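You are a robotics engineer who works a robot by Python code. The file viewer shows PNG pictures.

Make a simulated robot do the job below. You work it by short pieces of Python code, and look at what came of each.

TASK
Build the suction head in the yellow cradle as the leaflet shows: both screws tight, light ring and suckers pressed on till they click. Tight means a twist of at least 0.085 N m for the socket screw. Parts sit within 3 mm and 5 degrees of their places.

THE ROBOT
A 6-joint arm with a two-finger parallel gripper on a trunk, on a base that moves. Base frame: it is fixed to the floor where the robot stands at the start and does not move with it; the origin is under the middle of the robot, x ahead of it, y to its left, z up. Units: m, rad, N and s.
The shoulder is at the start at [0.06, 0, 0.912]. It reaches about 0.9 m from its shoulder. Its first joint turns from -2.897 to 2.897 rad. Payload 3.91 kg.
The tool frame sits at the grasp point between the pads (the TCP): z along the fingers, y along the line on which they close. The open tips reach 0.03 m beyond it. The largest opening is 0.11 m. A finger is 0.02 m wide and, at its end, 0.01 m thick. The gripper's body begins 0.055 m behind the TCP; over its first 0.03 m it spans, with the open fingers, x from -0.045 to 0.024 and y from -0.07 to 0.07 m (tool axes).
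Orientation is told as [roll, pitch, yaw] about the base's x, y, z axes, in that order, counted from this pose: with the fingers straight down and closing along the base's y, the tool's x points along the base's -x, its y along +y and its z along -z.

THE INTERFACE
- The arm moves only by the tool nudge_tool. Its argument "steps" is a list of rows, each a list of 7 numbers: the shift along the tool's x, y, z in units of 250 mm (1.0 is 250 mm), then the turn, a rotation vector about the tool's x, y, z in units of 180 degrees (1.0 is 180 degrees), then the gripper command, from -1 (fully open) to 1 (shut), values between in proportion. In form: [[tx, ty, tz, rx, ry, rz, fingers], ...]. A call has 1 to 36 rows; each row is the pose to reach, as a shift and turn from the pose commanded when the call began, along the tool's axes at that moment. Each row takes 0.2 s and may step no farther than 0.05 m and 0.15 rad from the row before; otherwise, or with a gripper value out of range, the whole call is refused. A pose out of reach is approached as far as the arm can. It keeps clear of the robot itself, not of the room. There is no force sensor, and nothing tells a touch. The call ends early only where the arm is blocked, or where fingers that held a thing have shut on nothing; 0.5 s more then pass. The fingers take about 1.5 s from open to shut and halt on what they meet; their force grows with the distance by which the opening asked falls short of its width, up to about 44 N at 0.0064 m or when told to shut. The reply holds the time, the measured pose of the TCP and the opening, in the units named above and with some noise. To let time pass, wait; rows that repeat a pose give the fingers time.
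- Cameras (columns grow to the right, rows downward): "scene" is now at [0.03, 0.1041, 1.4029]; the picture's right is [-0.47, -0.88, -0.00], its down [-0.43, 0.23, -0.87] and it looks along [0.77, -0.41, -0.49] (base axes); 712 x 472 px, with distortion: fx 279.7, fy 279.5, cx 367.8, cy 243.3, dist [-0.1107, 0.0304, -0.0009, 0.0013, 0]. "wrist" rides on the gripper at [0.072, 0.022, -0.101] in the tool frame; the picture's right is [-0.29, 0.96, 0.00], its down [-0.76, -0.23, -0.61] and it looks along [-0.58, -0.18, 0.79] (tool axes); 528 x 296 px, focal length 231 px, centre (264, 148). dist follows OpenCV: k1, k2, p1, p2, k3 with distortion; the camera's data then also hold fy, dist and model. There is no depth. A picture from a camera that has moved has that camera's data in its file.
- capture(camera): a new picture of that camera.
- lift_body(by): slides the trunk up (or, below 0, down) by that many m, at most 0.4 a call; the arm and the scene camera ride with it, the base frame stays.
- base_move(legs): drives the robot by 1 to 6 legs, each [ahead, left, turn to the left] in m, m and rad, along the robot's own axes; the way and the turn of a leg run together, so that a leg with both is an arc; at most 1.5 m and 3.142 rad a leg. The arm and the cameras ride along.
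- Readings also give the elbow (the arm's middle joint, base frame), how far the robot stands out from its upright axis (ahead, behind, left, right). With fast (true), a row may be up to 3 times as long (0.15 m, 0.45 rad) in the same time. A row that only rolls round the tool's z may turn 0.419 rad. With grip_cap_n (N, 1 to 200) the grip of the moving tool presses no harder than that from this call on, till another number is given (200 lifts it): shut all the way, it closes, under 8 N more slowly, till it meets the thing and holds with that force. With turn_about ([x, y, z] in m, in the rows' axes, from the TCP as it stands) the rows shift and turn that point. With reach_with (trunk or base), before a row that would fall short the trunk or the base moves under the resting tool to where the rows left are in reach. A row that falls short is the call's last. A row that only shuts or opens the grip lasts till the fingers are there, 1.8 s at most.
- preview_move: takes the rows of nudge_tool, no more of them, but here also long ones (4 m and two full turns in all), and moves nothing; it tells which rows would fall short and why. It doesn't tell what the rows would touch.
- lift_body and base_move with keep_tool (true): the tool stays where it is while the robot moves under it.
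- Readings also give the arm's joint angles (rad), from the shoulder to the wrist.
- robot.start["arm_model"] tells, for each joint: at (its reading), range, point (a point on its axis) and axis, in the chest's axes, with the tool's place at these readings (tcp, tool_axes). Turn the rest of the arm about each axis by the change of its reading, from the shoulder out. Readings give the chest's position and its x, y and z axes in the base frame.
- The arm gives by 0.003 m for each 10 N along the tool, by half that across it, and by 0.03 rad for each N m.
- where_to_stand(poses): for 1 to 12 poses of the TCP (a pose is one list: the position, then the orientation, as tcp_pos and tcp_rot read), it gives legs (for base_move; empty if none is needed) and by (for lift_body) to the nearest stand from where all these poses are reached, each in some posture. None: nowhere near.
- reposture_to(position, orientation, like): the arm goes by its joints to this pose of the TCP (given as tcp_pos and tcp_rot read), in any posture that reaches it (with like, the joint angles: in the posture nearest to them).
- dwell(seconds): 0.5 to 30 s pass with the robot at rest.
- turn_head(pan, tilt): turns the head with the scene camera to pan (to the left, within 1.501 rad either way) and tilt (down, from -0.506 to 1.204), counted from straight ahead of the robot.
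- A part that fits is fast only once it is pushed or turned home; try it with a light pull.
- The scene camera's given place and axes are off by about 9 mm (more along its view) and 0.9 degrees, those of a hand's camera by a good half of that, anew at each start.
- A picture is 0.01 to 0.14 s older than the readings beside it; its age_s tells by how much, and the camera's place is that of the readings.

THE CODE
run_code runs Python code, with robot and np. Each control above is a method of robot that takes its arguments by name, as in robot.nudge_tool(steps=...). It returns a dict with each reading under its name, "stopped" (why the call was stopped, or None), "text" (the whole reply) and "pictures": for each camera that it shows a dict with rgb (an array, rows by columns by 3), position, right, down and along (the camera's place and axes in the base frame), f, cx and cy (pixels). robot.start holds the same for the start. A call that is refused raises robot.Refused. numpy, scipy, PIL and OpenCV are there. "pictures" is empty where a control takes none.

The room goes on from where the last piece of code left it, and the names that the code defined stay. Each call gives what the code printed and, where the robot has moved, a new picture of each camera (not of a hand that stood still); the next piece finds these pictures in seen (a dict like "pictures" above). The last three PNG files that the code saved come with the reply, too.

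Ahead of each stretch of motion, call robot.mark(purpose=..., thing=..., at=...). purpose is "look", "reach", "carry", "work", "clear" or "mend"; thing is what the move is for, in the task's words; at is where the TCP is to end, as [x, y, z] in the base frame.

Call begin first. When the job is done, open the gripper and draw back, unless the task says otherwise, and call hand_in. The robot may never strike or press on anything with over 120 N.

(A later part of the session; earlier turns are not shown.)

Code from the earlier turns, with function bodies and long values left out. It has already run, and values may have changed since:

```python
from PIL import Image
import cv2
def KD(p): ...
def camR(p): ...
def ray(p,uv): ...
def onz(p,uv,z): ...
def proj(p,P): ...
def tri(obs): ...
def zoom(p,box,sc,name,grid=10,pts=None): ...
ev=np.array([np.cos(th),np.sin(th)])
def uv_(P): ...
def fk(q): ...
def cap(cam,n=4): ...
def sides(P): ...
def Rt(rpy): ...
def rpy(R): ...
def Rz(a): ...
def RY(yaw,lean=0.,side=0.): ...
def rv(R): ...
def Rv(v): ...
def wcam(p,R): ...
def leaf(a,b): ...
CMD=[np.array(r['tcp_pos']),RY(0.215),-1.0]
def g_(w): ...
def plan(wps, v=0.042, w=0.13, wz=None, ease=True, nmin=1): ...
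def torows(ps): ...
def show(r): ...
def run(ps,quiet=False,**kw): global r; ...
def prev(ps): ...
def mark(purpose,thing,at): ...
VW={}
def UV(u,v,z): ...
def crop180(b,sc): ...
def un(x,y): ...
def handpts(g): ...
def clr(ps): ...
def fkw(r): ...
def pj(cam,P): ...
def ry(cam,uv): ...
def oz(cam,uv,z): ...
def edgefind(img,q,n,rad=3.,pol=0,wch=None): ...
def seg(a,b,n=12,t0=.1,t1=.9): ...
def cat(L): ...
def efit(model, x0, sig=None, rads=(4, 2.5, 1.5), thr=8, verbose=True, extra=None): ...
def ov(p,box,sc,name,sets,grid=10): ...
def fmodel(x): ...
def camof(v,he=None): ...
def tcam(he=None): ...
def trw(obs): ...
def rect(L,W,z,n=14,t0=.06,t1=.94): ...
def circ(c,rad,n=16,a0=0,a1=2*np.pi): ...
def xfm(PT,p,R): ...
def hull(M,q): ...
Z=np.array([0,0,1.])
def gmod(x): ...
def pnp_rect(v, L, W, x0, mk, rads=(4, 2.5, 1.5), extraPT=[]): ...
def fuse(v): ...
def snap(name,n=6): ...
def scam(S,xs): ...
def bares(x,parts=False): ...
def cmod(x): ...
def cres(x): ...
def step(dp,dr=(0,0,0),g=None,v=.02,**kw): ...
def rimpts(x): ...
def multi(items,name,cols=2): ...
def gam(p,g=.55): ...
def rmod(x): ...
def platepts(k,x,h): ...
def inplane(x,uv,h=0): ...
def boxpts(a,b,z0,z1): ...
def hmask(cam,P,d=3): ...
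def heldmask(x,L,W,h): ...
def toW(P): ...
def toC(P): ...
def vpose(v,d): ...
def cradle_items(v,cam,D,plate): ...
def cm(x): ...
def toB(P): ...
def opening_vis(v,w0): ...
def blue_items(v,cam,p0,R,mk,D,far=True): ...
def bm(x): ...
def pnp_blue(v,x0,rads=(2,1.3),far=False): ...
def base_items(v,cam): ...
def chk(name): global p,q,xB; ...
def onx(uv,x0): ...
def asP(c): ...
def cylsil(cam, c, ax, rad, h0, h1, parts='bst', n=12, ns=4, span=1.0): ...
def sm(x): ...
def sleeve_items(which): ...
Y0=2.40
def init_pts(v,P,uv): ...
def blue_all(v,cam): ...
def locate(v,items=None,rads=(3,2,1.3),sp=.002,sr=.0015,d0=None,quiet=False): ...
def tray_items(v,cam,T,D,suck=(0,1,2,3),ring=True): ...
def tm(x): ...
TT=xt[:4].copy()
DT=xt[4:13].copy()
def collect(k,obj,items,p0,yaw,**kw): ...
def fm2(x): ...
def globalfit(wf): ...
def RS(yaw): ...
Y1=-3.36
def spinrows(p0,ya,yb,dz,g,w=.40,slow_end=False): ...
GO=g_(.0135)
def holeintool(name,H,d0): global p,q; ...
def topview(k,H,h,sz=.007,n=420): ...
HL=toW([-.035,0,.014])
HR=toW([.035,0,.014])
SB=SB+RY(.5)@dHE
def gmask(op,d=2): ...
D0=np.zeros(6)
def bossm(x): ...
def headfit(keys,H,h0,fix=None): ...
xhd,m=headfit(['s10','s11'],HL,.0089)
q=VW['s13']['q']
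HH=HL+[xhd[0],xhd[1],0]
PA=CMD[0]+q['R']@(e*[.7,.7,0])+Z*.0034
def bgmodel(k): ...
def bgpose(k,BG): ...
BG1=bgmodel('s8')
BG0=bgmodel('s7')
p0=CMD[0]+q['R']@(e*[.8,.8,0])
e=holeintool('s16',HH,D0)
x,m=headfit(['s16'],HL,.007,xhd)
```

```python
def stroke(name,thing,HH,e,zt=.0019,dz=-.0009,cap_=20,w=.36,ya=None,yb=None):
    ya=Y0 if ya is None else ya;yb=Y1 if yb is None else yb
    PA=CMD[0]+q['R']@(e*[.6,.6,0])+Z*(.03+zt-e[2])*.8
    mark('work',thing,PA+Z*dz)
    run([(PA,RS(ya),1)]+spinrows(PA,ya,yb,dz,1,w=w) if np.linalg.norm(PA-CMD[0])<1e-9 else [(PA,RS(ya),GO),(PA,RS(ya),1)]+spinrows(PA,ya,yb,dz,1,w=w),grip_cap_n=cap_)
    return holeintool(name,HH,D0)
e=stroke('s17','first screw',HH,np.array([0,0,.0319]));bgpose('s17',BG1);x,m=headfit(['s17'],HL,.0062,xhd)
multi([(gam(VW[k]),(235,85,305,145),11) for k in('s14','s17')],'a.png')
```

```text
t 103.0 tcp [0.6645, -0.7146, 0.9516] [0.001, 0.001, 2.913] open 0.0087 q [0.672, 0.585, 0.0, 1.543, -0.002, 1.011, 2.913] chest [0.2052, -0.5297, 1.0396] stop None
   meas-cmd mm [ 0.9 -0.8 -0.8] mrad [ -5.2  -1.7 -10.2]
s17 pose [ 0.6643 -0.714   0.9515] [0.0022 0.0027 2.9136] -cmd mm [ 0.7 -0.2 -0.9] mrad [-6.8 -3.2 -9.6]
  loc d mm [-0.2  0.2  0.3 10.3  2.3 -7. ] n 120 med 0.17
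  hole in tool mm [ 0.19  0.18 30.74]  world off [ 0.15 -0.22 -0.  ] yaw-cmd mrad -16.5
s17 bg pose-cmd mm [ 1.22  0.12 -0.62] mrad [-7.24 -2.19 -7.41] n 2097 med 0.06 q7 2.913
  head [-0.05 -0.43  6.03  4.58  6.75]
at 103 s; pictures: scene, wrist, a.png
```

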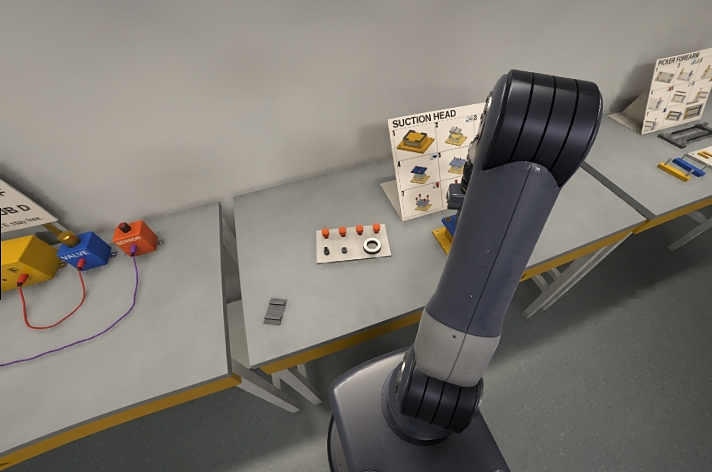

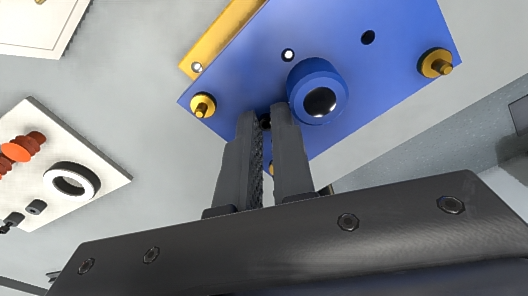

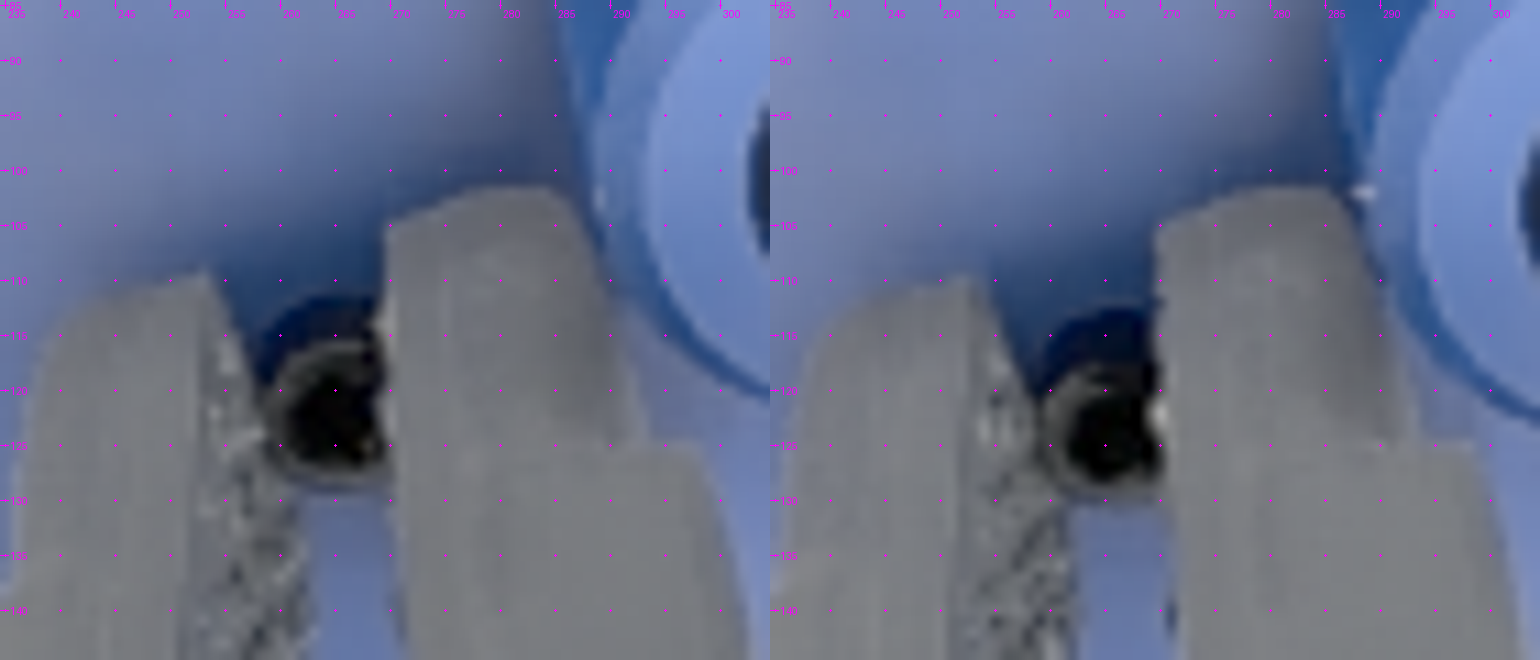

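```python
def back(name,thing,HH,e,zt=.0016):
    p0=CMD[0]+q['R']@(e*[.6,.6,0])
    mark('work',thing,p0+Z*(.03+zt-e[2]))
    run([(CMD[0],RS(Y1),GO)]+spinrows(p0,Y1,Y0,.03+zt-e[2],GO))
    return holeintool(name,HH,D0)
e=back('s18','first screw',HH,e);bgpose('s18',BG0);x,m=headfit(['s18'],HL,.0062,xhd)
Image.fromarray(np.hstack([topview(k,HH,h) for k,h in(('s13',.0079),('s16',.007),('s18',x[2]))])).save('b.png')
e=stroke('s19','first screw',HH,e,zt=.0015,dz=-.0005,w=.3);bgpose('s19',BG1);x,m=headfit(['s19'],HL,.0056,xhd)
multi([(gam(VW[k]),(235,85,305,145),11) for k in('s17','s19')],'a.png')
```

```text
t 106.8 tcp [0.6648, -0.7147, 0.9529] [0.004, -0.004, 2.404] open 0.014 q [0.672, 0.585, 0.0, 1.538, -0.005, 1.021, -2.857] chest [0.2055, -0.5295, 1.0396] stop None
   meas-cmd mm [ 1.2 -0.7 -0.4] mrad [-4.3  4.6  4. ]
s18 pose [ 0.6644 -0.7142  0.9531] [ 0.005  -0.0016  2.4028] -cmd mm [ 0.7 -0.2 -0.2] mrad [-6.6  3.6  2.8]
  loc d mm [-0.1 -0.1 -0.1  5.4 -2.8 -4.2] n 93 med 0.17
  hole in tool mm [-0.21 -0.29 31.88]  world off [0.05 0.36 0.  ] yaw-cmd mrad -1.4
s18 bg pose-cmd mm [ 0.54 -0.73 -0.64] mrad [-7.71  3.82  1.56] n 2598 med 0.08 q7 -2.857
  head [-0.08 -0.46  6.06  4.6   6.76]
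t 112.7 tcp [0.6651, -0.715, 0.9531] [-0.002, 0.0, 2.926] open 0.0092 q [0.674, 0.585, 0.0, 1.539, 0.003, 1.018, 2.897] chest [0.2055, -0.5297, 1.0396] stop None
   meas-cmd mm [ 1.4 -1.2  0.6] mrad [-2.  -1.4  2.8]
s19 pose [ 0.6646 -0.7142  0.9522] [-0.0017  0.0006  2.9252] -cmd mm [ 1.  -0.5 -0.2] mrad [-2.4 -2.   2. ]
  loc d mm [-0.4  0.3  0.1  9.4  1.8 -6.1] n 121 med 0.17
  hole in tool mm [ 0.09  0.26 31.24]  world off [ 0.03 -0.27 -0.  ] yaw-cmd mrad -4.1
s19 bg pose-cmd mm [ 1.2  -0.11 -0.13] mrad [-2.42 -2.02  1.76] n 2108 med 0.08 q7 2.897
  head [-0.04 -0.43  3.45  4.58  4.29]
at 113 s; pictures: scene, wrist, b.png, a.png
```

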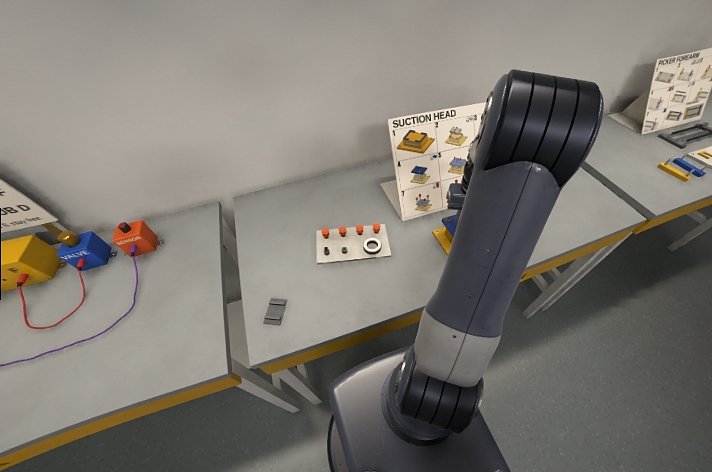

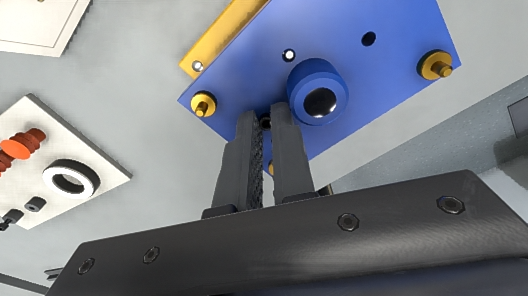

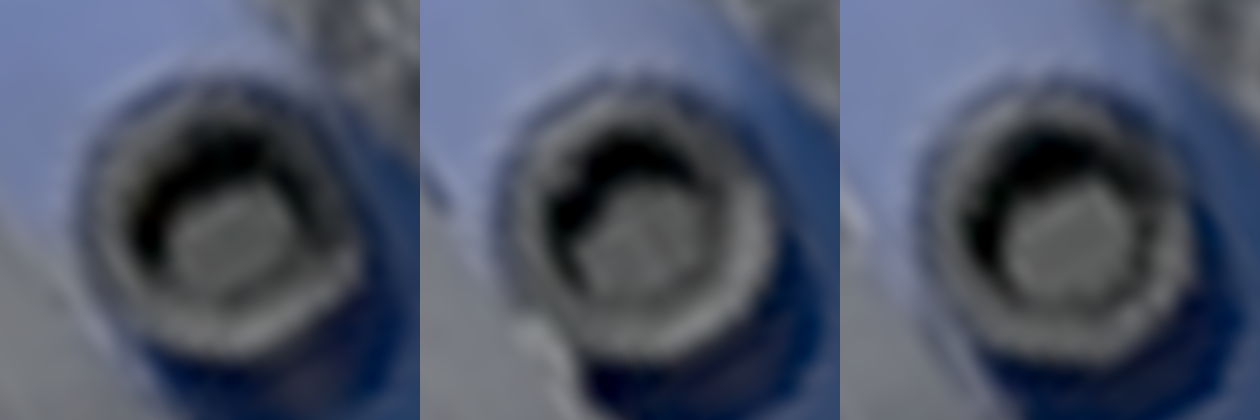

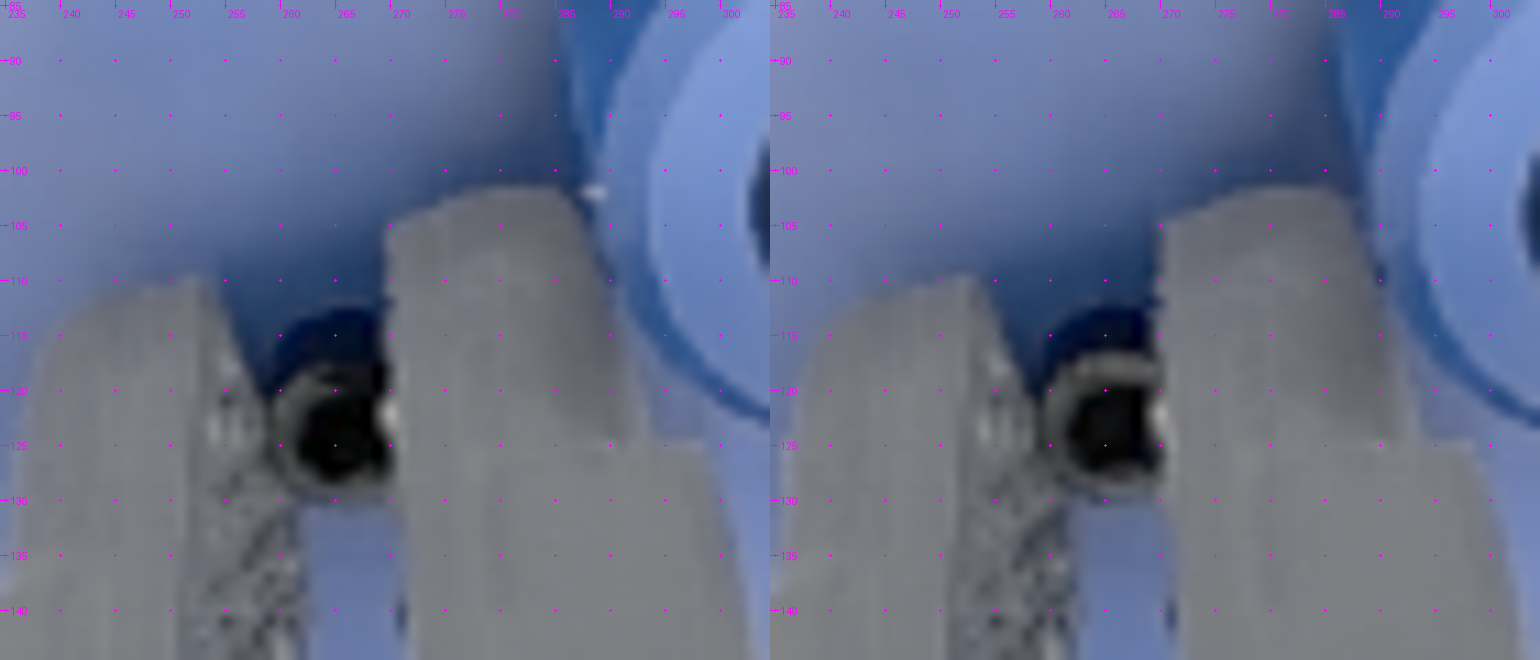

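```python
mark('work','first screw',CMD[0]);p0=CMD[0].copy()
run([(p0,RS(Y1),GO)])
e=holeintool('s20',HH,D0);bgpose('s20',BG1)
p0=p0+Z*.0002
run(spinrows(p0,Y1,Y1+1.5,0,GO)+[(p0,RS(Y1+1.5),1)]+spinrows(p0,Y1+1.5,Y1,0,1,w=.2),grip_cap_n=44)
e=holeintool('s21',HH,D0);bgpose('s21',BG1)
mark('clear','first screw',p0+Z*.04)
run([(p0,RS(Y1),GO)])
e=holeintool('s22',HH,D0);bgpose('s22',BG1)
Image.fromarray(np.hstack([topview(k,HH,.006) for k in('s18','s20','s22')])).save('b.png')
multi([(gam(VW[k]),(245,100,290,140),12) for k in('s20','s21','s22')],'a.png',3)
```

```text
t 113.4 tcp [0.6649, -0.7144, 0.9514] [-0.002, -0.002, 2.926] open 0.0138 q [0.672, 0.586, 0.0, 1.541, 0.003, 1.016, 2.899] chest [0.2055, -0.5295, 1.0396] stop None
   meas-cmd mm [ 1.2 -0.6 -1.1] mrad [-1.6  0.5  2.8]
s20 pose [ 0.6648 -0.7134  0.9513] [-0.0018 -0.0009  2.9254] -cmd mm [ 1.2  0.4 -1.1] mrad [-2.  -0.5  2.2]
  loc d mm [-0.6  0.6 -0.1  8.5  1.3 -5.9] n 122 med 0.20
  hole in tool mm [ 0.31  1.29 30.14]  world off [ 0.01 -1.33 -0.01] yaw-cmd mrad -3.7
s20 bg pose-cmd mm [ 1.23  1.   -1.21] mrad [-2.78 -1.17  1.89] n 2113 med 0.07 q7 2.899
t 117.4 tcp [0.6639, -0.7154, 0.9518] [-0.002, 0.002, 2.924] open 0.0083 q [0.674, 0.585, 0.0, 1.543, 0.003, 1.012, 2.899] chest [0.2056, -0.5298, 1.0396] stop None
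   meas-cmd mm [ 0.2 -1.6 -0.9] mrad [-2.5 -3.4  0.8]
s21 pose [ 0.6642 -0.7144  0.9518] [-0.0014  0.003   2.9231] -cmd mm [ 0.5 -0.7 -0.8] mrad [-3.3 -4.2 -0. ]
  loc d mm [-0.   0.5 -0.3 10.4  1.7  0.2] n 120 med 0.13
  hole in tool mm [ 0.08  0.23 30.41]  world off [ 0.02 -0.24 -0.  ] yaw-cmd mrad 0.1
s21 bg pose-cmd mm [ 1.11 -0.2  -1.22] mrad [-3.7  -4.91  0.47] n 2103 med 0.08 q7 2.899
t 117.9 tcp [0.6649, -0.7133, 0.9516] [0.0, 0.001, 2.92] open 0.0133 q [0.672, 0.583, 0.0, 1.545, 0.003, 1.012, 2.904] chest [0.2055, -0.5295, 1.0396] stop None
   meas-cmd mm [ 1.2  0.5 -1.1] mrad [-4.2 -2.  -3.2]
s22 pose [ 0.6641 -0.7128  0.9518] [-0.0014  0.0015  2.9205] -cmd mm [ 0.4  1.  -0.8] mrad [-2.9 -2.8 -2.7]
  loc d mm [-0.4  0.3  0.1  8.1  1.  -0.4] n 123 med 0.16
  hole in tool mm [ 0.9   1.5  30.87]  world off [ 0.54 -1.66 -0.01] yaw-cmd mrad -3.1
s22 bg pose-cmd mm [ 0.61  1.13 -0.66] mrad [-3.41 -4.   -3.32] n 2111 med 0.08 q7 2.904
at 118 s; pictures: scene, wrist, b.png, a.png
```

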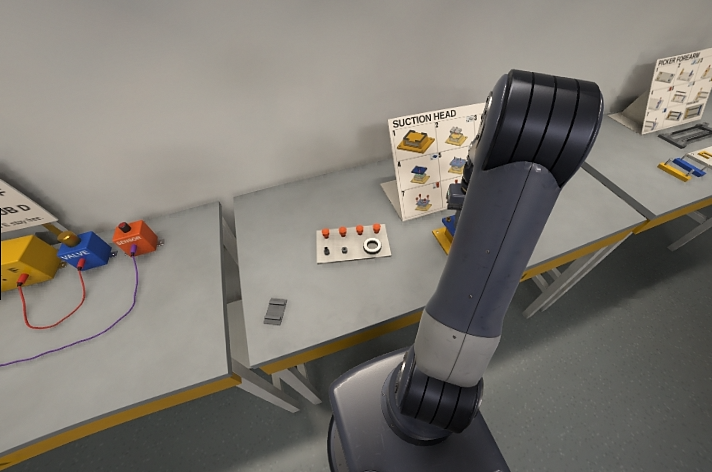

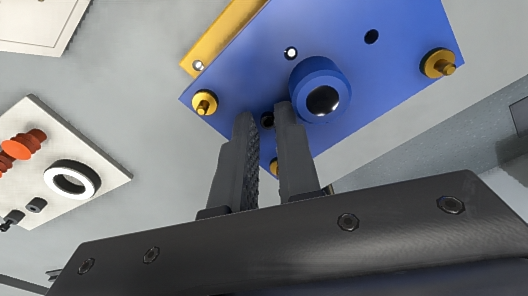

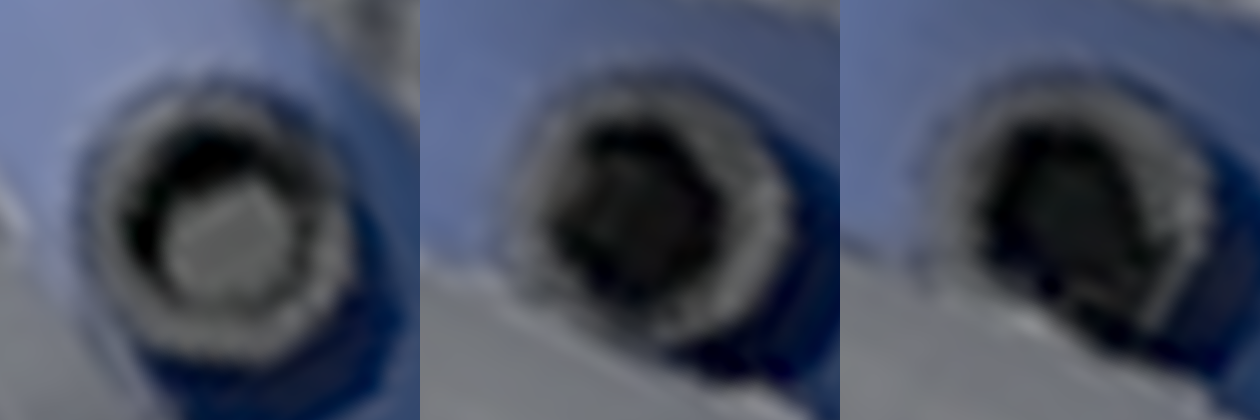

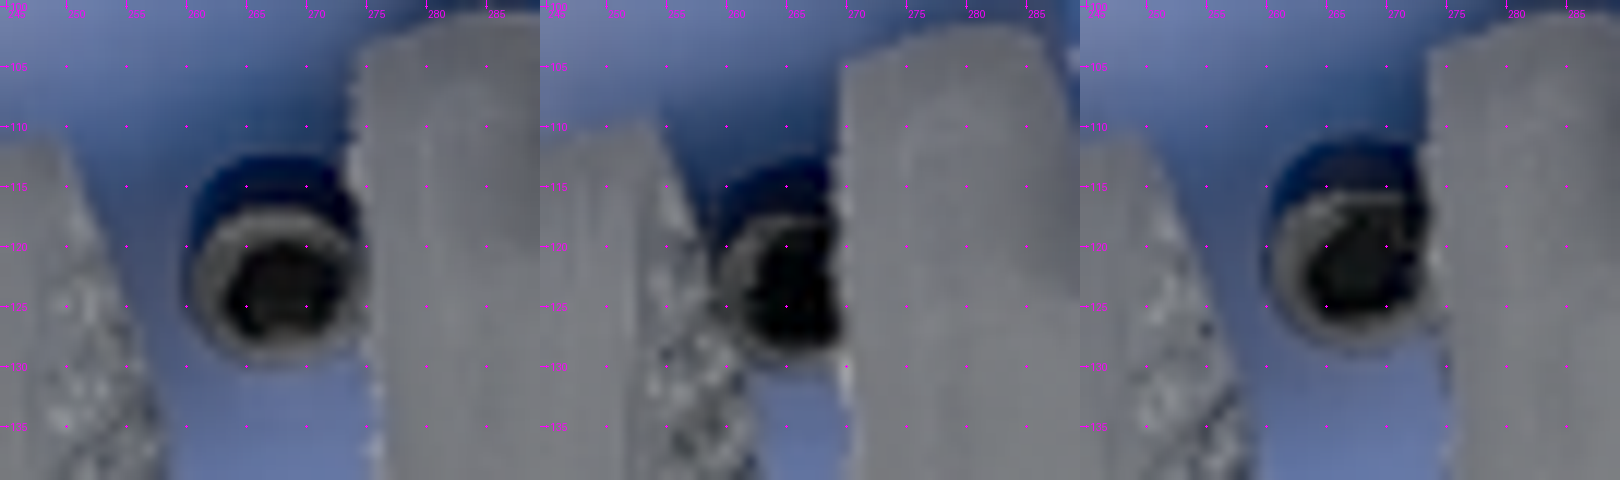

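```python
def headh(k,HH,h0):
    v=VW[k];c=camof(v['q']);mk=gmask(v['r']['opening'],1)
    m1=lambda x:[(v,c,*cylsil(c,HH,Z,.00458,0,x[0],'t',24),dict(mask=mk,wch=(0,0,-1)))]
    m2=lambda x:[(v,c,*cylsil(c,HH,Z,.00458,x[0]-.0068,x[0],'b',24,span=.6),dict(mask=mk,wch=(0,0,-1)))]
    m3=lambda x:[(v,c,*cylsil(c,HH,Z,.0042,x[0],x[0],'b',24,span=.6),dict(mask=mk,wch=(1,0,-1)))]
    return np.round([efit(m,[h0],[.01],rads=(2,1.2),thr=3,verbose=False)[0]*1e3 for m in(m1,m2,m3)],2)
for k,h in(('s11',.0088),('s13',.0079),('s16',.007),('s18',.006),('s14',.007),('s15',.007),('s17',.006),('s19',.0058),('s20',.0058),('s21',.0058),('s22',.0058)):print(k,headh(k,HH,h))
def topview(k,H,h,sz=.006,n=380,gain=None):
    v=VW[k];g=np.linspace(-sz,sz,n);X,Y=np.meshgrid(g,-g);P=np.c_[X.ravel(),Y.ravel(),0*X.ravel()+h]+H
    u=pj(camof(v['q']),P).reshape(n,n,2).astype(np.float32);im=cv2.remap(v['f32'],u[...,0],u[...,1],cv2.INTER_LANCZOS4);return (255*np.clip(im/70,0,1)**.7).astype(np.uint8)
Image.fromarray(np.vstack([np.hstack([topview(k,HH,h) for k,h in(('s11',.0088),('s13',.0079),('s16',.007),('s18',.006))]),np.hstack([topview(k,HH,h) for k,h in(('s15',.007),('s17',.006),('s20',.006),('s22',.0058))])])).save('b.png')
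```

```text
s11 [8.8 8.8 8.8]
s13 [7.9 7.9 7.9]
s16 [5.7 7.  7. ]
s18 [10.55  6.    6.  ]
s14 [7. 7. 7.]
s15 [7. 7. 7.]
s17 [6. 6. 6.]
s19 [5.8 5.8 5.8]
s20 [5.8 5.8 5.8]
s21 [5.8 5.8 5.8]
s22 [5.8 5.8 5.8]
at 118 s; pictures: b.png
```

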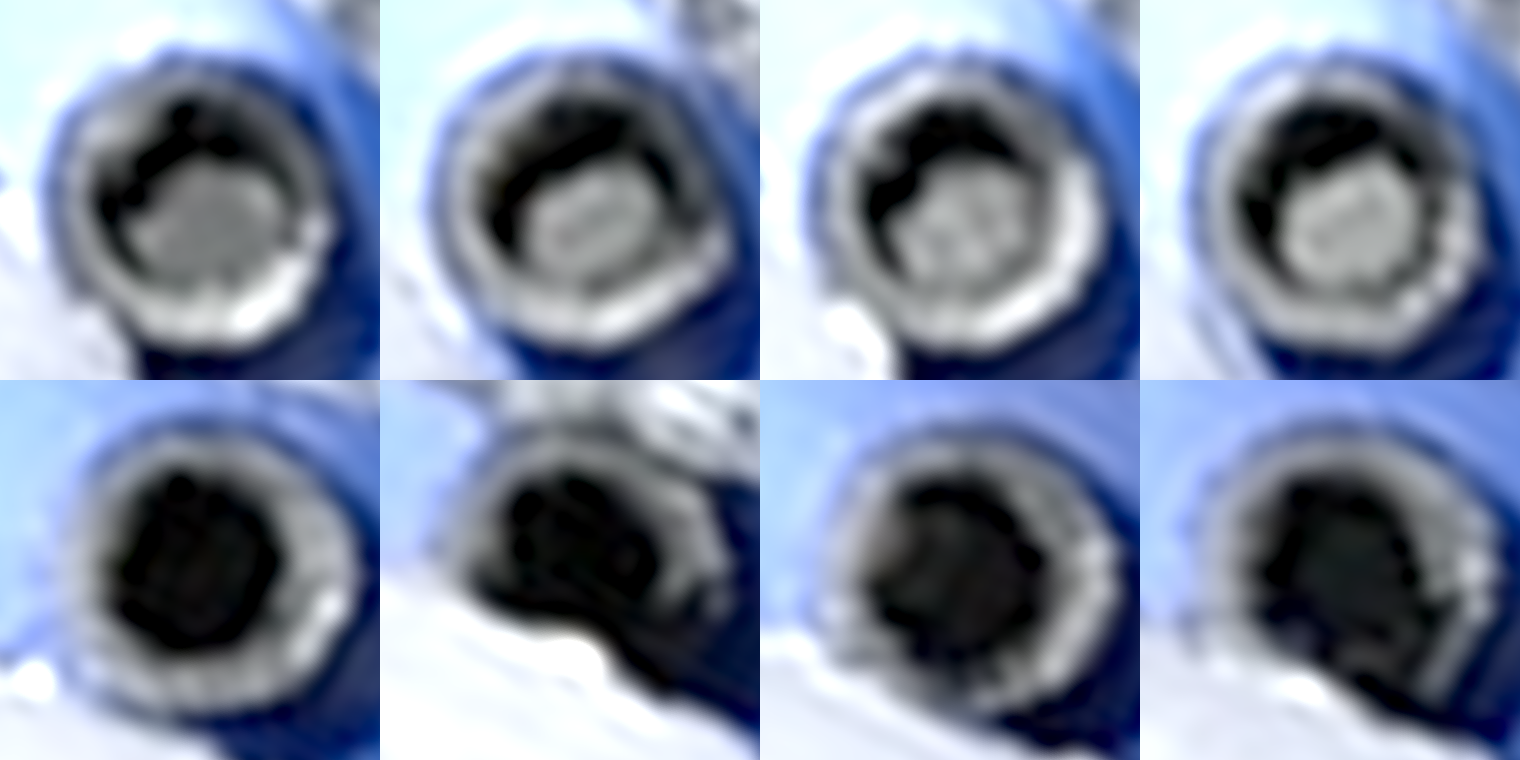

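```python
ys=-.6;pg=SB+Z*.0245+[-.0015,0,.0015]
ps=plan([(CMD[0]+Z*.035,RS(Y1+.1),GO),(np.array([.662,-.55,.995]),RY(-2.1),g_(.02)),(pg+[0,-.01,.04],RY(ys-.2),g_(.024)),(pg+Z*.015,RY(ys),g_(.024)),(pg,RY(ys),g_(.024))],v=.03,w=.145);print(len(ps),clr(ps).min())
mark('reach','second screw',pg);run(ps)
p=snap('t1');q=locate(p,items=sleeve_items((0,1)),rads=(4,2.5,1.5),sp=.001);e=q['R'].T@(SB-q['p']);print('head top in tool',e*1e3)
ov(gam(p),(200,70,320,190),9,'a.png',[p['pts']])
```

```text
22 0.11083629103003234
t 123.3 tcp [0.6666, -0.3398, 0.9105] [-0.003, -0.005, -0.599] open 0.0221 q [-0.201, 0.648, 0.0, 1.597, -0.005, 0.897, 1.019] chest [0.2052, -0.529, 1.0405] stop None
   meas-cmd mm [0.4 1.  1. ] mrad [-5.3 -2.4  1. ]
t1 pose [ 0.6664 -0.3396  0.9104] [-0.0035 -0.0034 -0.6001] -cmd mm [0.2 1.2 0.9] mrad [-4.8 -0.9 -0.1]
  loc d mm [ 0.4 -1.5 -1.7 -0.3 -0.1 -0. ] n 32 med 0.05
head top in tool [-0.5064  0.863  25.2088]
at 123 s; pictures: scene, wrist, a.png
```

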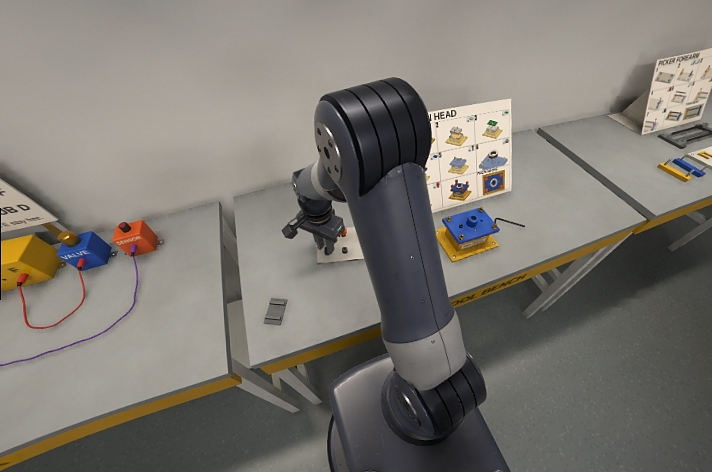

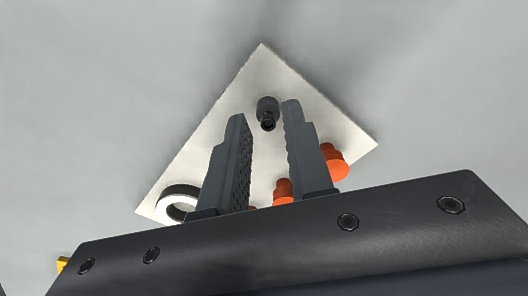

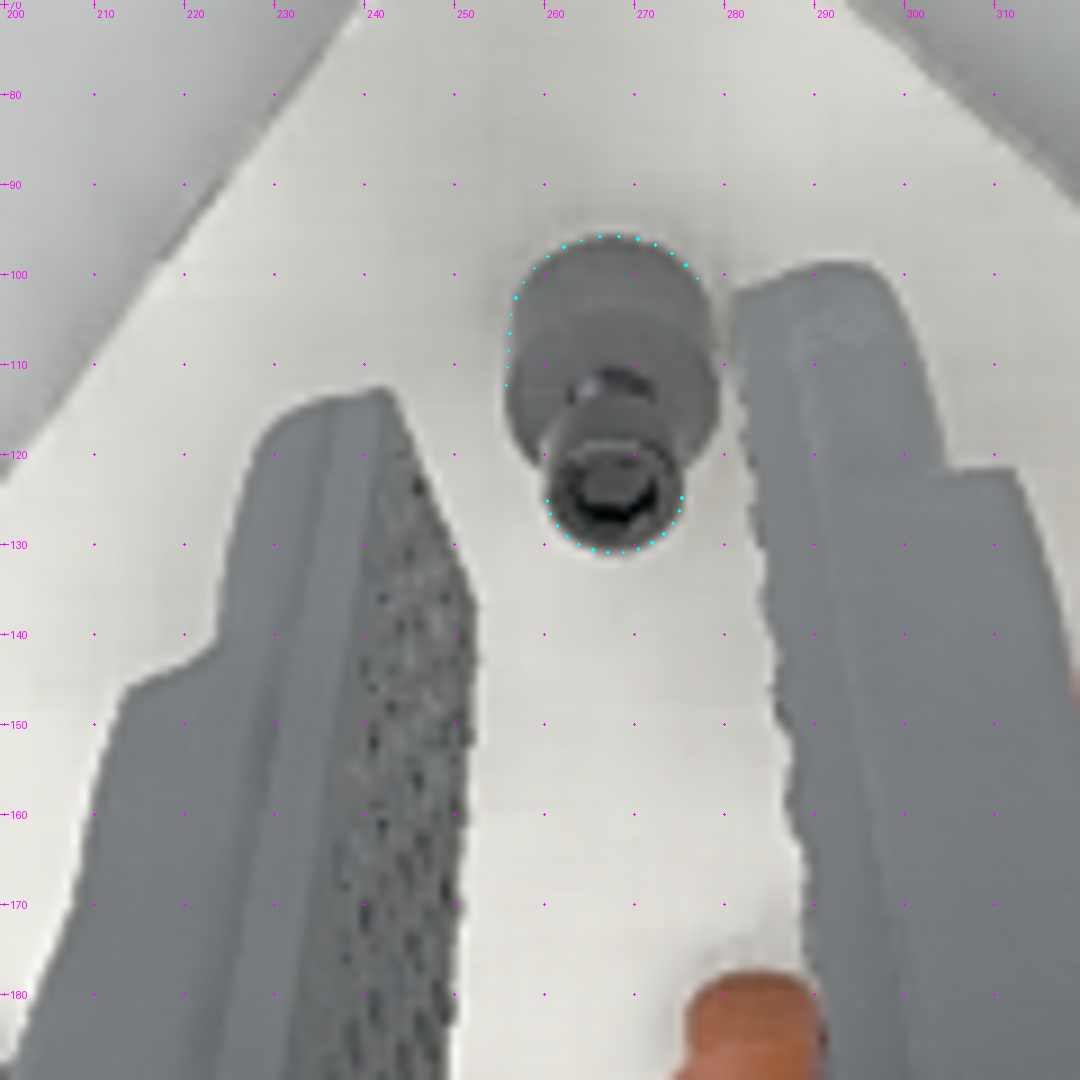

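```python
tk=['w2','g1','g2','s1','s2','s3','s4','s8','t1']
for k in tk: VW[k].pop('mt',None)
x0=np.r_[TT+[-.001,0,.0031,0],.06,.105,DT[2:],np.zeros(6*len(tk))]
xt=efit(tm,x0,[.003]*3+[.01]+[.0003]*2+[.002]*7+([.0006]*3+[.0015]*3)*len(tk),rads=(4,2.5,1.5),thr=10,verbose=False)
print(xt[:13]);print(np.round(xt[13:].reshape(-1,6)*1e3,1));TT=xt[:4].copy();DT=xt[4:13].copy()
for i,k in enumerate(tk): VW[k]['qt']=vpose(VW[k],xt[13+6*i:19+6*i])
def toT(P): return np.asarray(P,float)@Rz(TT[3]).T+TT[:3]
def sm2(x):
    out=[]
    for k in('g1','s1','s2','t1'):
        c=camof(VW[k]['qt']);o=toT([x[0],x[1],0]);out.append((VW[k],c,*cat([cylsil(c,o,Z,x[2],0,x[3],'t'),cylsil(c,o,Z,x[4],x[5],.012,'bs')]),dict(mask=VW[k]['mk'])))
    return out
x=efit(sm2,[-.03,.075,.0046,.025,.0079,0],[.002]*6,rads=(2.5,1.5,1.2),thr=6)
q=p['qt'];e=q['R'].T@(toT([x[0],x[1],x[3]])-q['p']);print('head top in tool',e*1e3)
pg=CMD[0]+q['R']@(e-[0,0,.0242])
mark('reach','second screw',pg)
run([(pg,CMD[1],g_(.018)),(pg,CMD[1],1)],grip_cap_n=15)
p=snap('t2');multi([(gam(VW[k]),(235,85,305,145),11) for k in('s3','t2')],'a.png')
```

```text
[ 0.6981 -0.4151  0.8579 -0.0046  0.0598  0.1049  0.0301  0.0114  0.0266 -0.025  -0.055   0.0161  0.0138]
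[[ 0.1 -0.5  0.1  0.1 -0.7 -0.1]
 [-0.3 -0.4  0.1 -1.6  0.2  0.1]
 [ 0.4 -0.2 -0.1 -1.1  0.2  1. ]
 [ 0.5  0.7  0.3  0.4 -0.5  0. ]
 [ 0.   0.4 -0.2  0.2 -0.4  0.5]
 [-0.   0.3 -0.1  0.1 -1.   0.2]
 [-0.6  0.2  0.1  0.7  0.1 -0.1]
 [-1.3 -0.4  0.6  1.4  1.1  0.2]
 [ 0.7 -0.1 -0.8 -0.3  1.   0.4]]
n 123 rms 0.10 med 0.06 
 x [-0.02997  0.07507  0.00472  0.02533  0.00787  0.00086] 
 sd [0.00004 0.00003 0.00007 0.00012 0.00004 0.00011]
head top in tool [-1.095   0.7    26.4316]
t 124.5 tcp [0.6685, -0.3412, 0.9076] [-0.005, -0.001, -0.6] open 0.0088 q [-0.195, 0.654, 0.0, 1.595, -0.002, 0.894, 1.012] chest [0.2052, -0.529, 1.0405] stop None
   meas-cmd mm [ 1.  -0.4  0.3] mrad [-4.7  2.  -0. ]
t2 pose [ 0.6678 -0.3412  0.9073] [-0.0037 -0.0001 -0.6004] -cmd mm [ 0.3 -0.3 -0. ] mrad [-3.2  2.  -0.4]
at 125 s; pictures: scene, wrist, a.png
```

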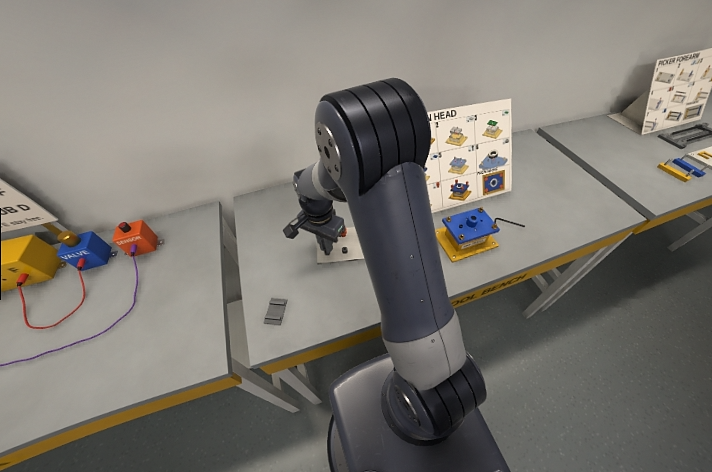

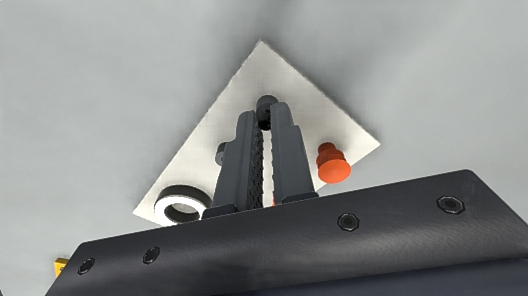

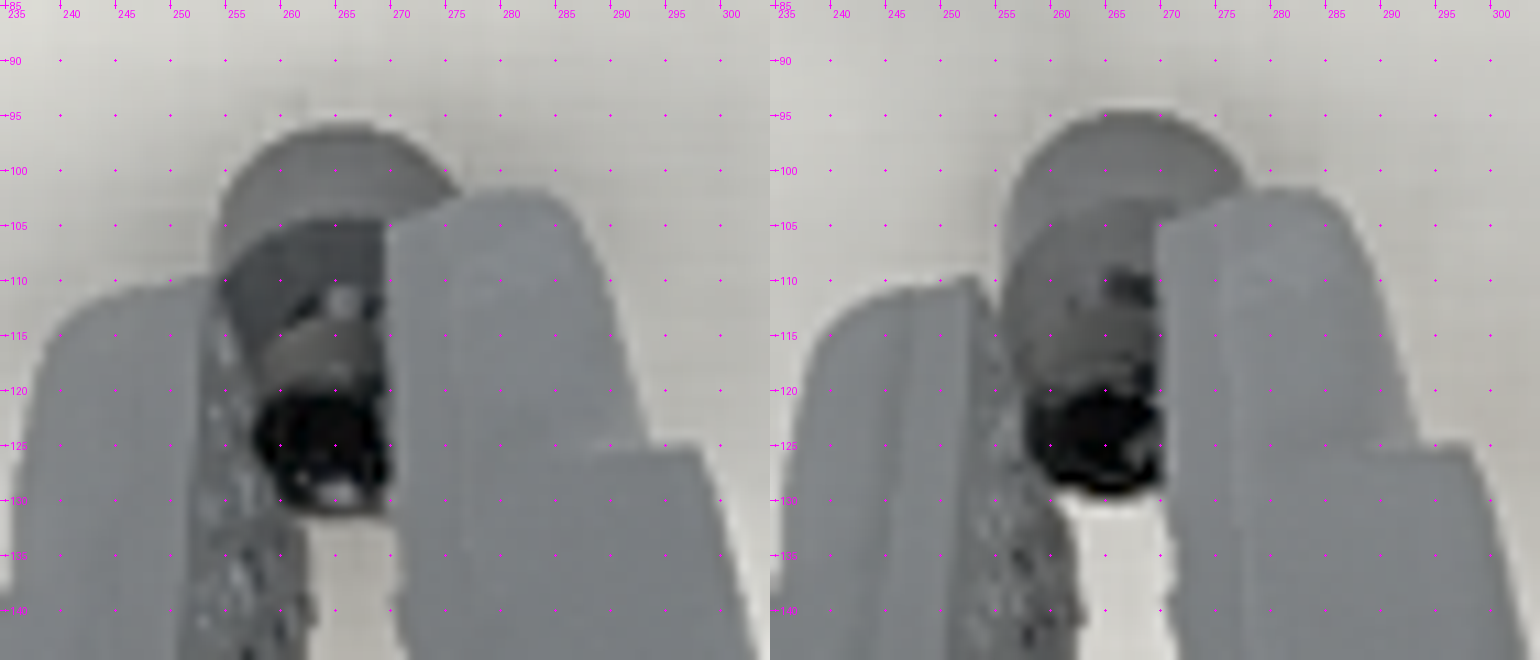

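```python
Y0=2.28;Y1=-3.48;OBST=[((-.035,0),.005,.014,.02)]
ph=HR+Z*(.048+.004)+[-.0008,0,.0005]
ps=[(CMD[0]+Z*.006,CMD[1],1)]+plan([(CMD[0]+Z*.028,CMD[1],1),(CMD[0]+[0,-.045,.075],RY(-.2),1),(ph+[-.008,.06,.046],RS(Y0-.45),1),(ph+[0,.004,.025],RS(Y0-.1),1),(ph,RS(Y0),1)],v=.03,w=.145)
print(len(ps),np.round(toC([a[0]-Z*.048 for a in ps[-8:]])*1e3));prev(ps)
mark('carry','second screw',ph);run(ps)
e=holeintool('t3',HR,D0)
ov(p,(100,0,440,230),4,'b.png',[p['pts']],20)
ov(gam(p),(230,80,305,150),14,'a.png',[pj(camof(q),circ(HR,.0033,20)[0]),pj(tcam(),[(0,0,z) for z in(.024,.03,.04,.048)])],5)
```

```text
24 [[-89.  18.  63.]
 [-65.  13.  64.]
 [-42.   8.  64.]
 [-19.   4.  64.]
 [  9.   2.  58.]
 [ 29.   0.  46.]
 [ 34.  -1.  29.]
 [ 35.  -1.  18.]]
every row is in reach
t 130.3 tcp [0.6816, -0.781, 0.9732] [-0.001, -0.004, 2.281] open 0.0088 q [0.78, 0.663, 0.0, 1.332, 0.002, 1.15, -2.847] chest [0.2066, -0.5296, 1.0404] stop None
   meas-cmd mm [ 2.1  0.5 -0.4] mrad [-0.3  0.8  1. ]
t3 pose [ 0.682  -0.7807  0.9738] [ 0.0001 -0.0037  2.2797] -cmd mm [2.5 0.8 0.2] mrad [-1.2  1.5 -0.3]
  loc d mm [-0.8  0.5  0.   0.8  0.8  3.3] n 134 med 0.16
  hole in tool mm [ 0.68  1.49 52.75]  world off [-0.68 -1.49 -0.  ] yaw-cmd mrad 3.0
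at 130 s; pictures: scene, wrist, b.png, a.png
```

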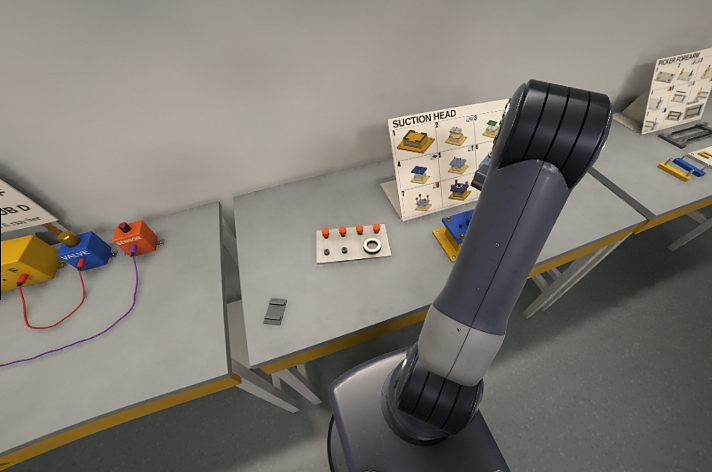

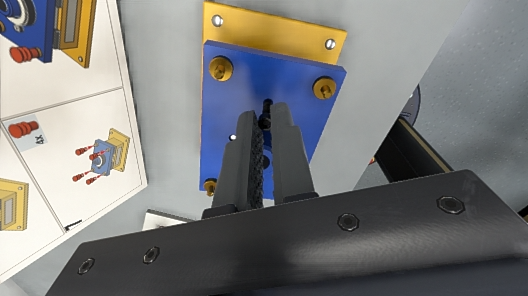

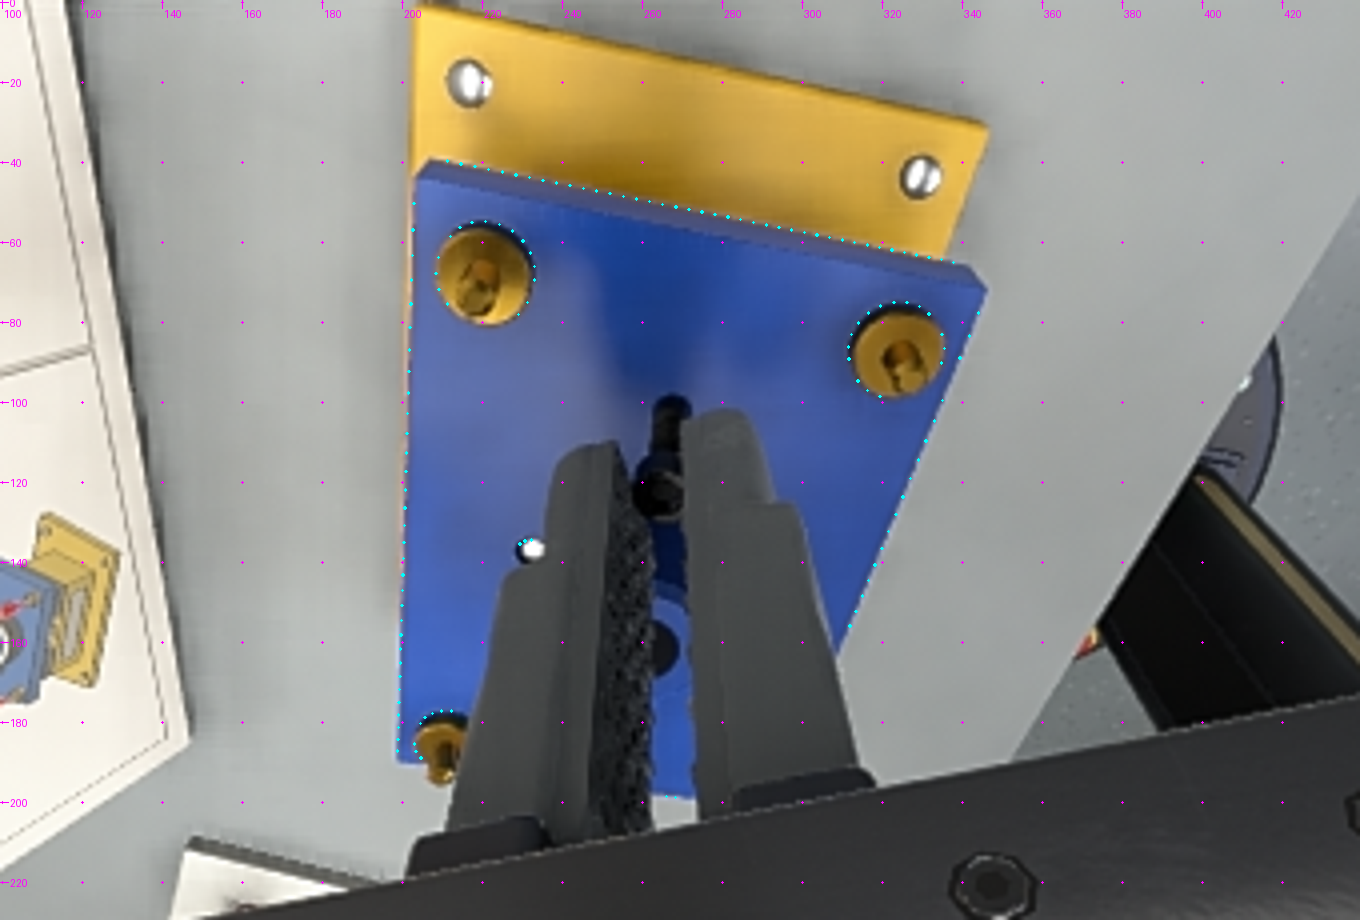

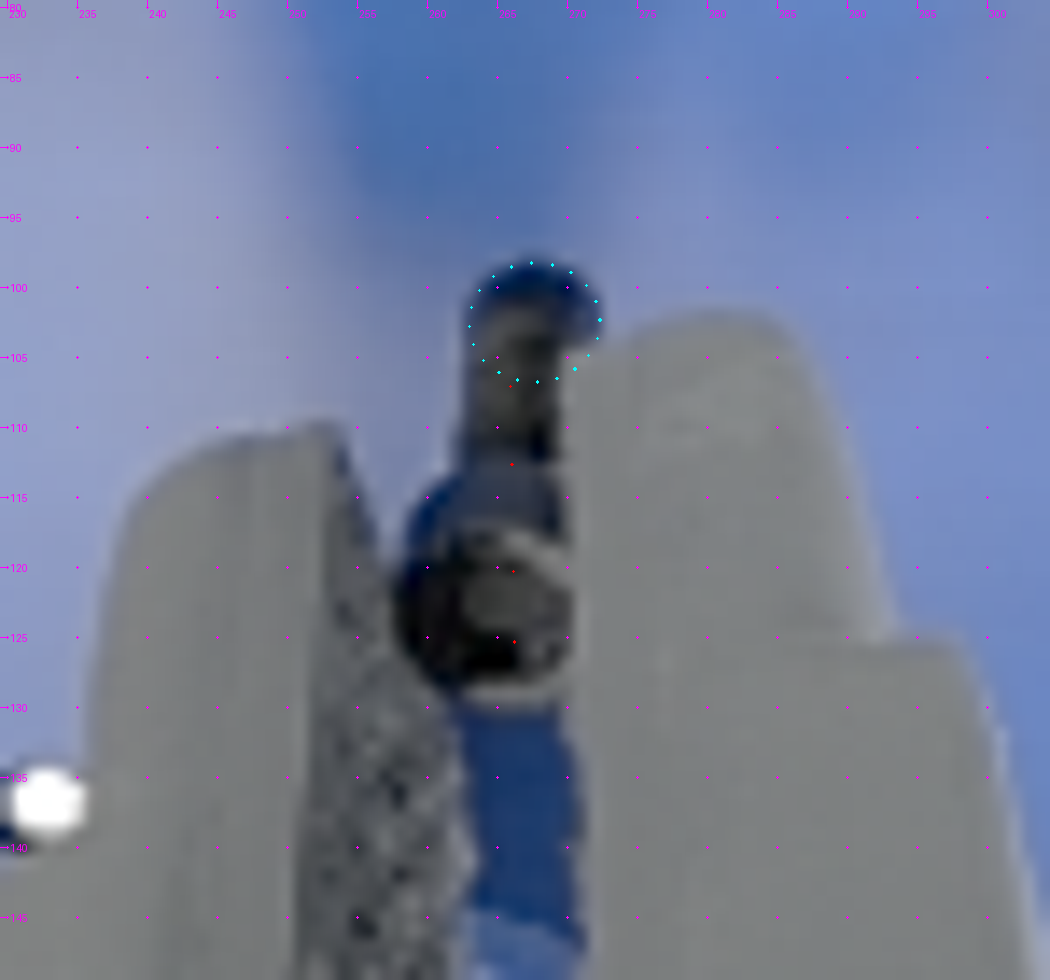

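```python
tc=tcam();TIP=oz(tc,(266.6,105.0),.048)[0];print(TIP)
p0=CMD[0]+q['R']@((e-TIP)*[1,1,0])
run([(p0-Z*h,RS(Y0),1) for h in(.002,.0042,.0065,.009)])
e=holeintool('t4',HR,D0)
if e[2]<.0452:
    p0=CMD[0].copy();h=e[2]-.034
    run([(p0-Z*h*f,RS(Y0),1) for f in(.3,.65,.88,1)])
    e=holeintool('t5',HR,D0)
multi([(gam(VW[k]),(240,90,295,145),10,[pj(camof(VW[k]['q']),circ(HR,.0033,20)[0])]) for k in('t3','t4','t5') if k in VW],'a.png',3)
```

```text
[0.0014 0.0009 0.048 ]
t 131.4 tcp [0.6807, -0.7804, 0.966] [-0.001, -0.002, 2.281] open 0.0088 q [0.778, 0.67, 0.0, 1.349, 0.002, 1.126, -2.845] chest [0.2065, -0.5297, 1.0404] stop None
   meas-cmd mm [2.2 1.  1.4] mrad [-1.8 -0.5  1. ]
t4 pose [ 0.6807 -0.7796  0.9659] [ 0.0002 -0.0034  2.2803] -cmd mm [2.2 1.8 1.3] mrad [-1.5  1.3  0.3]
  loc d mm [-0.6  0.9 -0.7  0.7  0.3  1.9] n 131 med 0.15
  hole in tool mm [ 2.46  1.74 44.06]  world off [ 0.29 -3.   -0.01] yaw-cmd mrad 2.3
t 132.5 tcp [0.679, -0.7807, 0.9554] [0.001, -0.004, 2.281] open 0.0087 q [0.78, 0.686, 0.0, 1.36, 0.0, 1.1, -2.845] chest [0.2066, -0.5297, 1.0404] stop None
   meas-cmd mm [0.5 0.7 0.9] mrad [-1.6  2.4  1. ]
t5 pose [ 0.6799 -0.7803  0.9554] [ 0.0012 -0.0039  2.2799] -cmd mm [1.4 1.1 0.9] mrad [-1.8  2.4 -0.1]
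  loc d mm [-1.1  0.2 -0.8 -0.1  2.  -7.4] n 128 med 0.12
  hole in tool mm [ 2.17 -0.24 33.54]  world off [ 1.58 -1.5  -0.01] yaw-cmd mrad -7.5
at 132 s; pictures: scene, wrist, a.png
```

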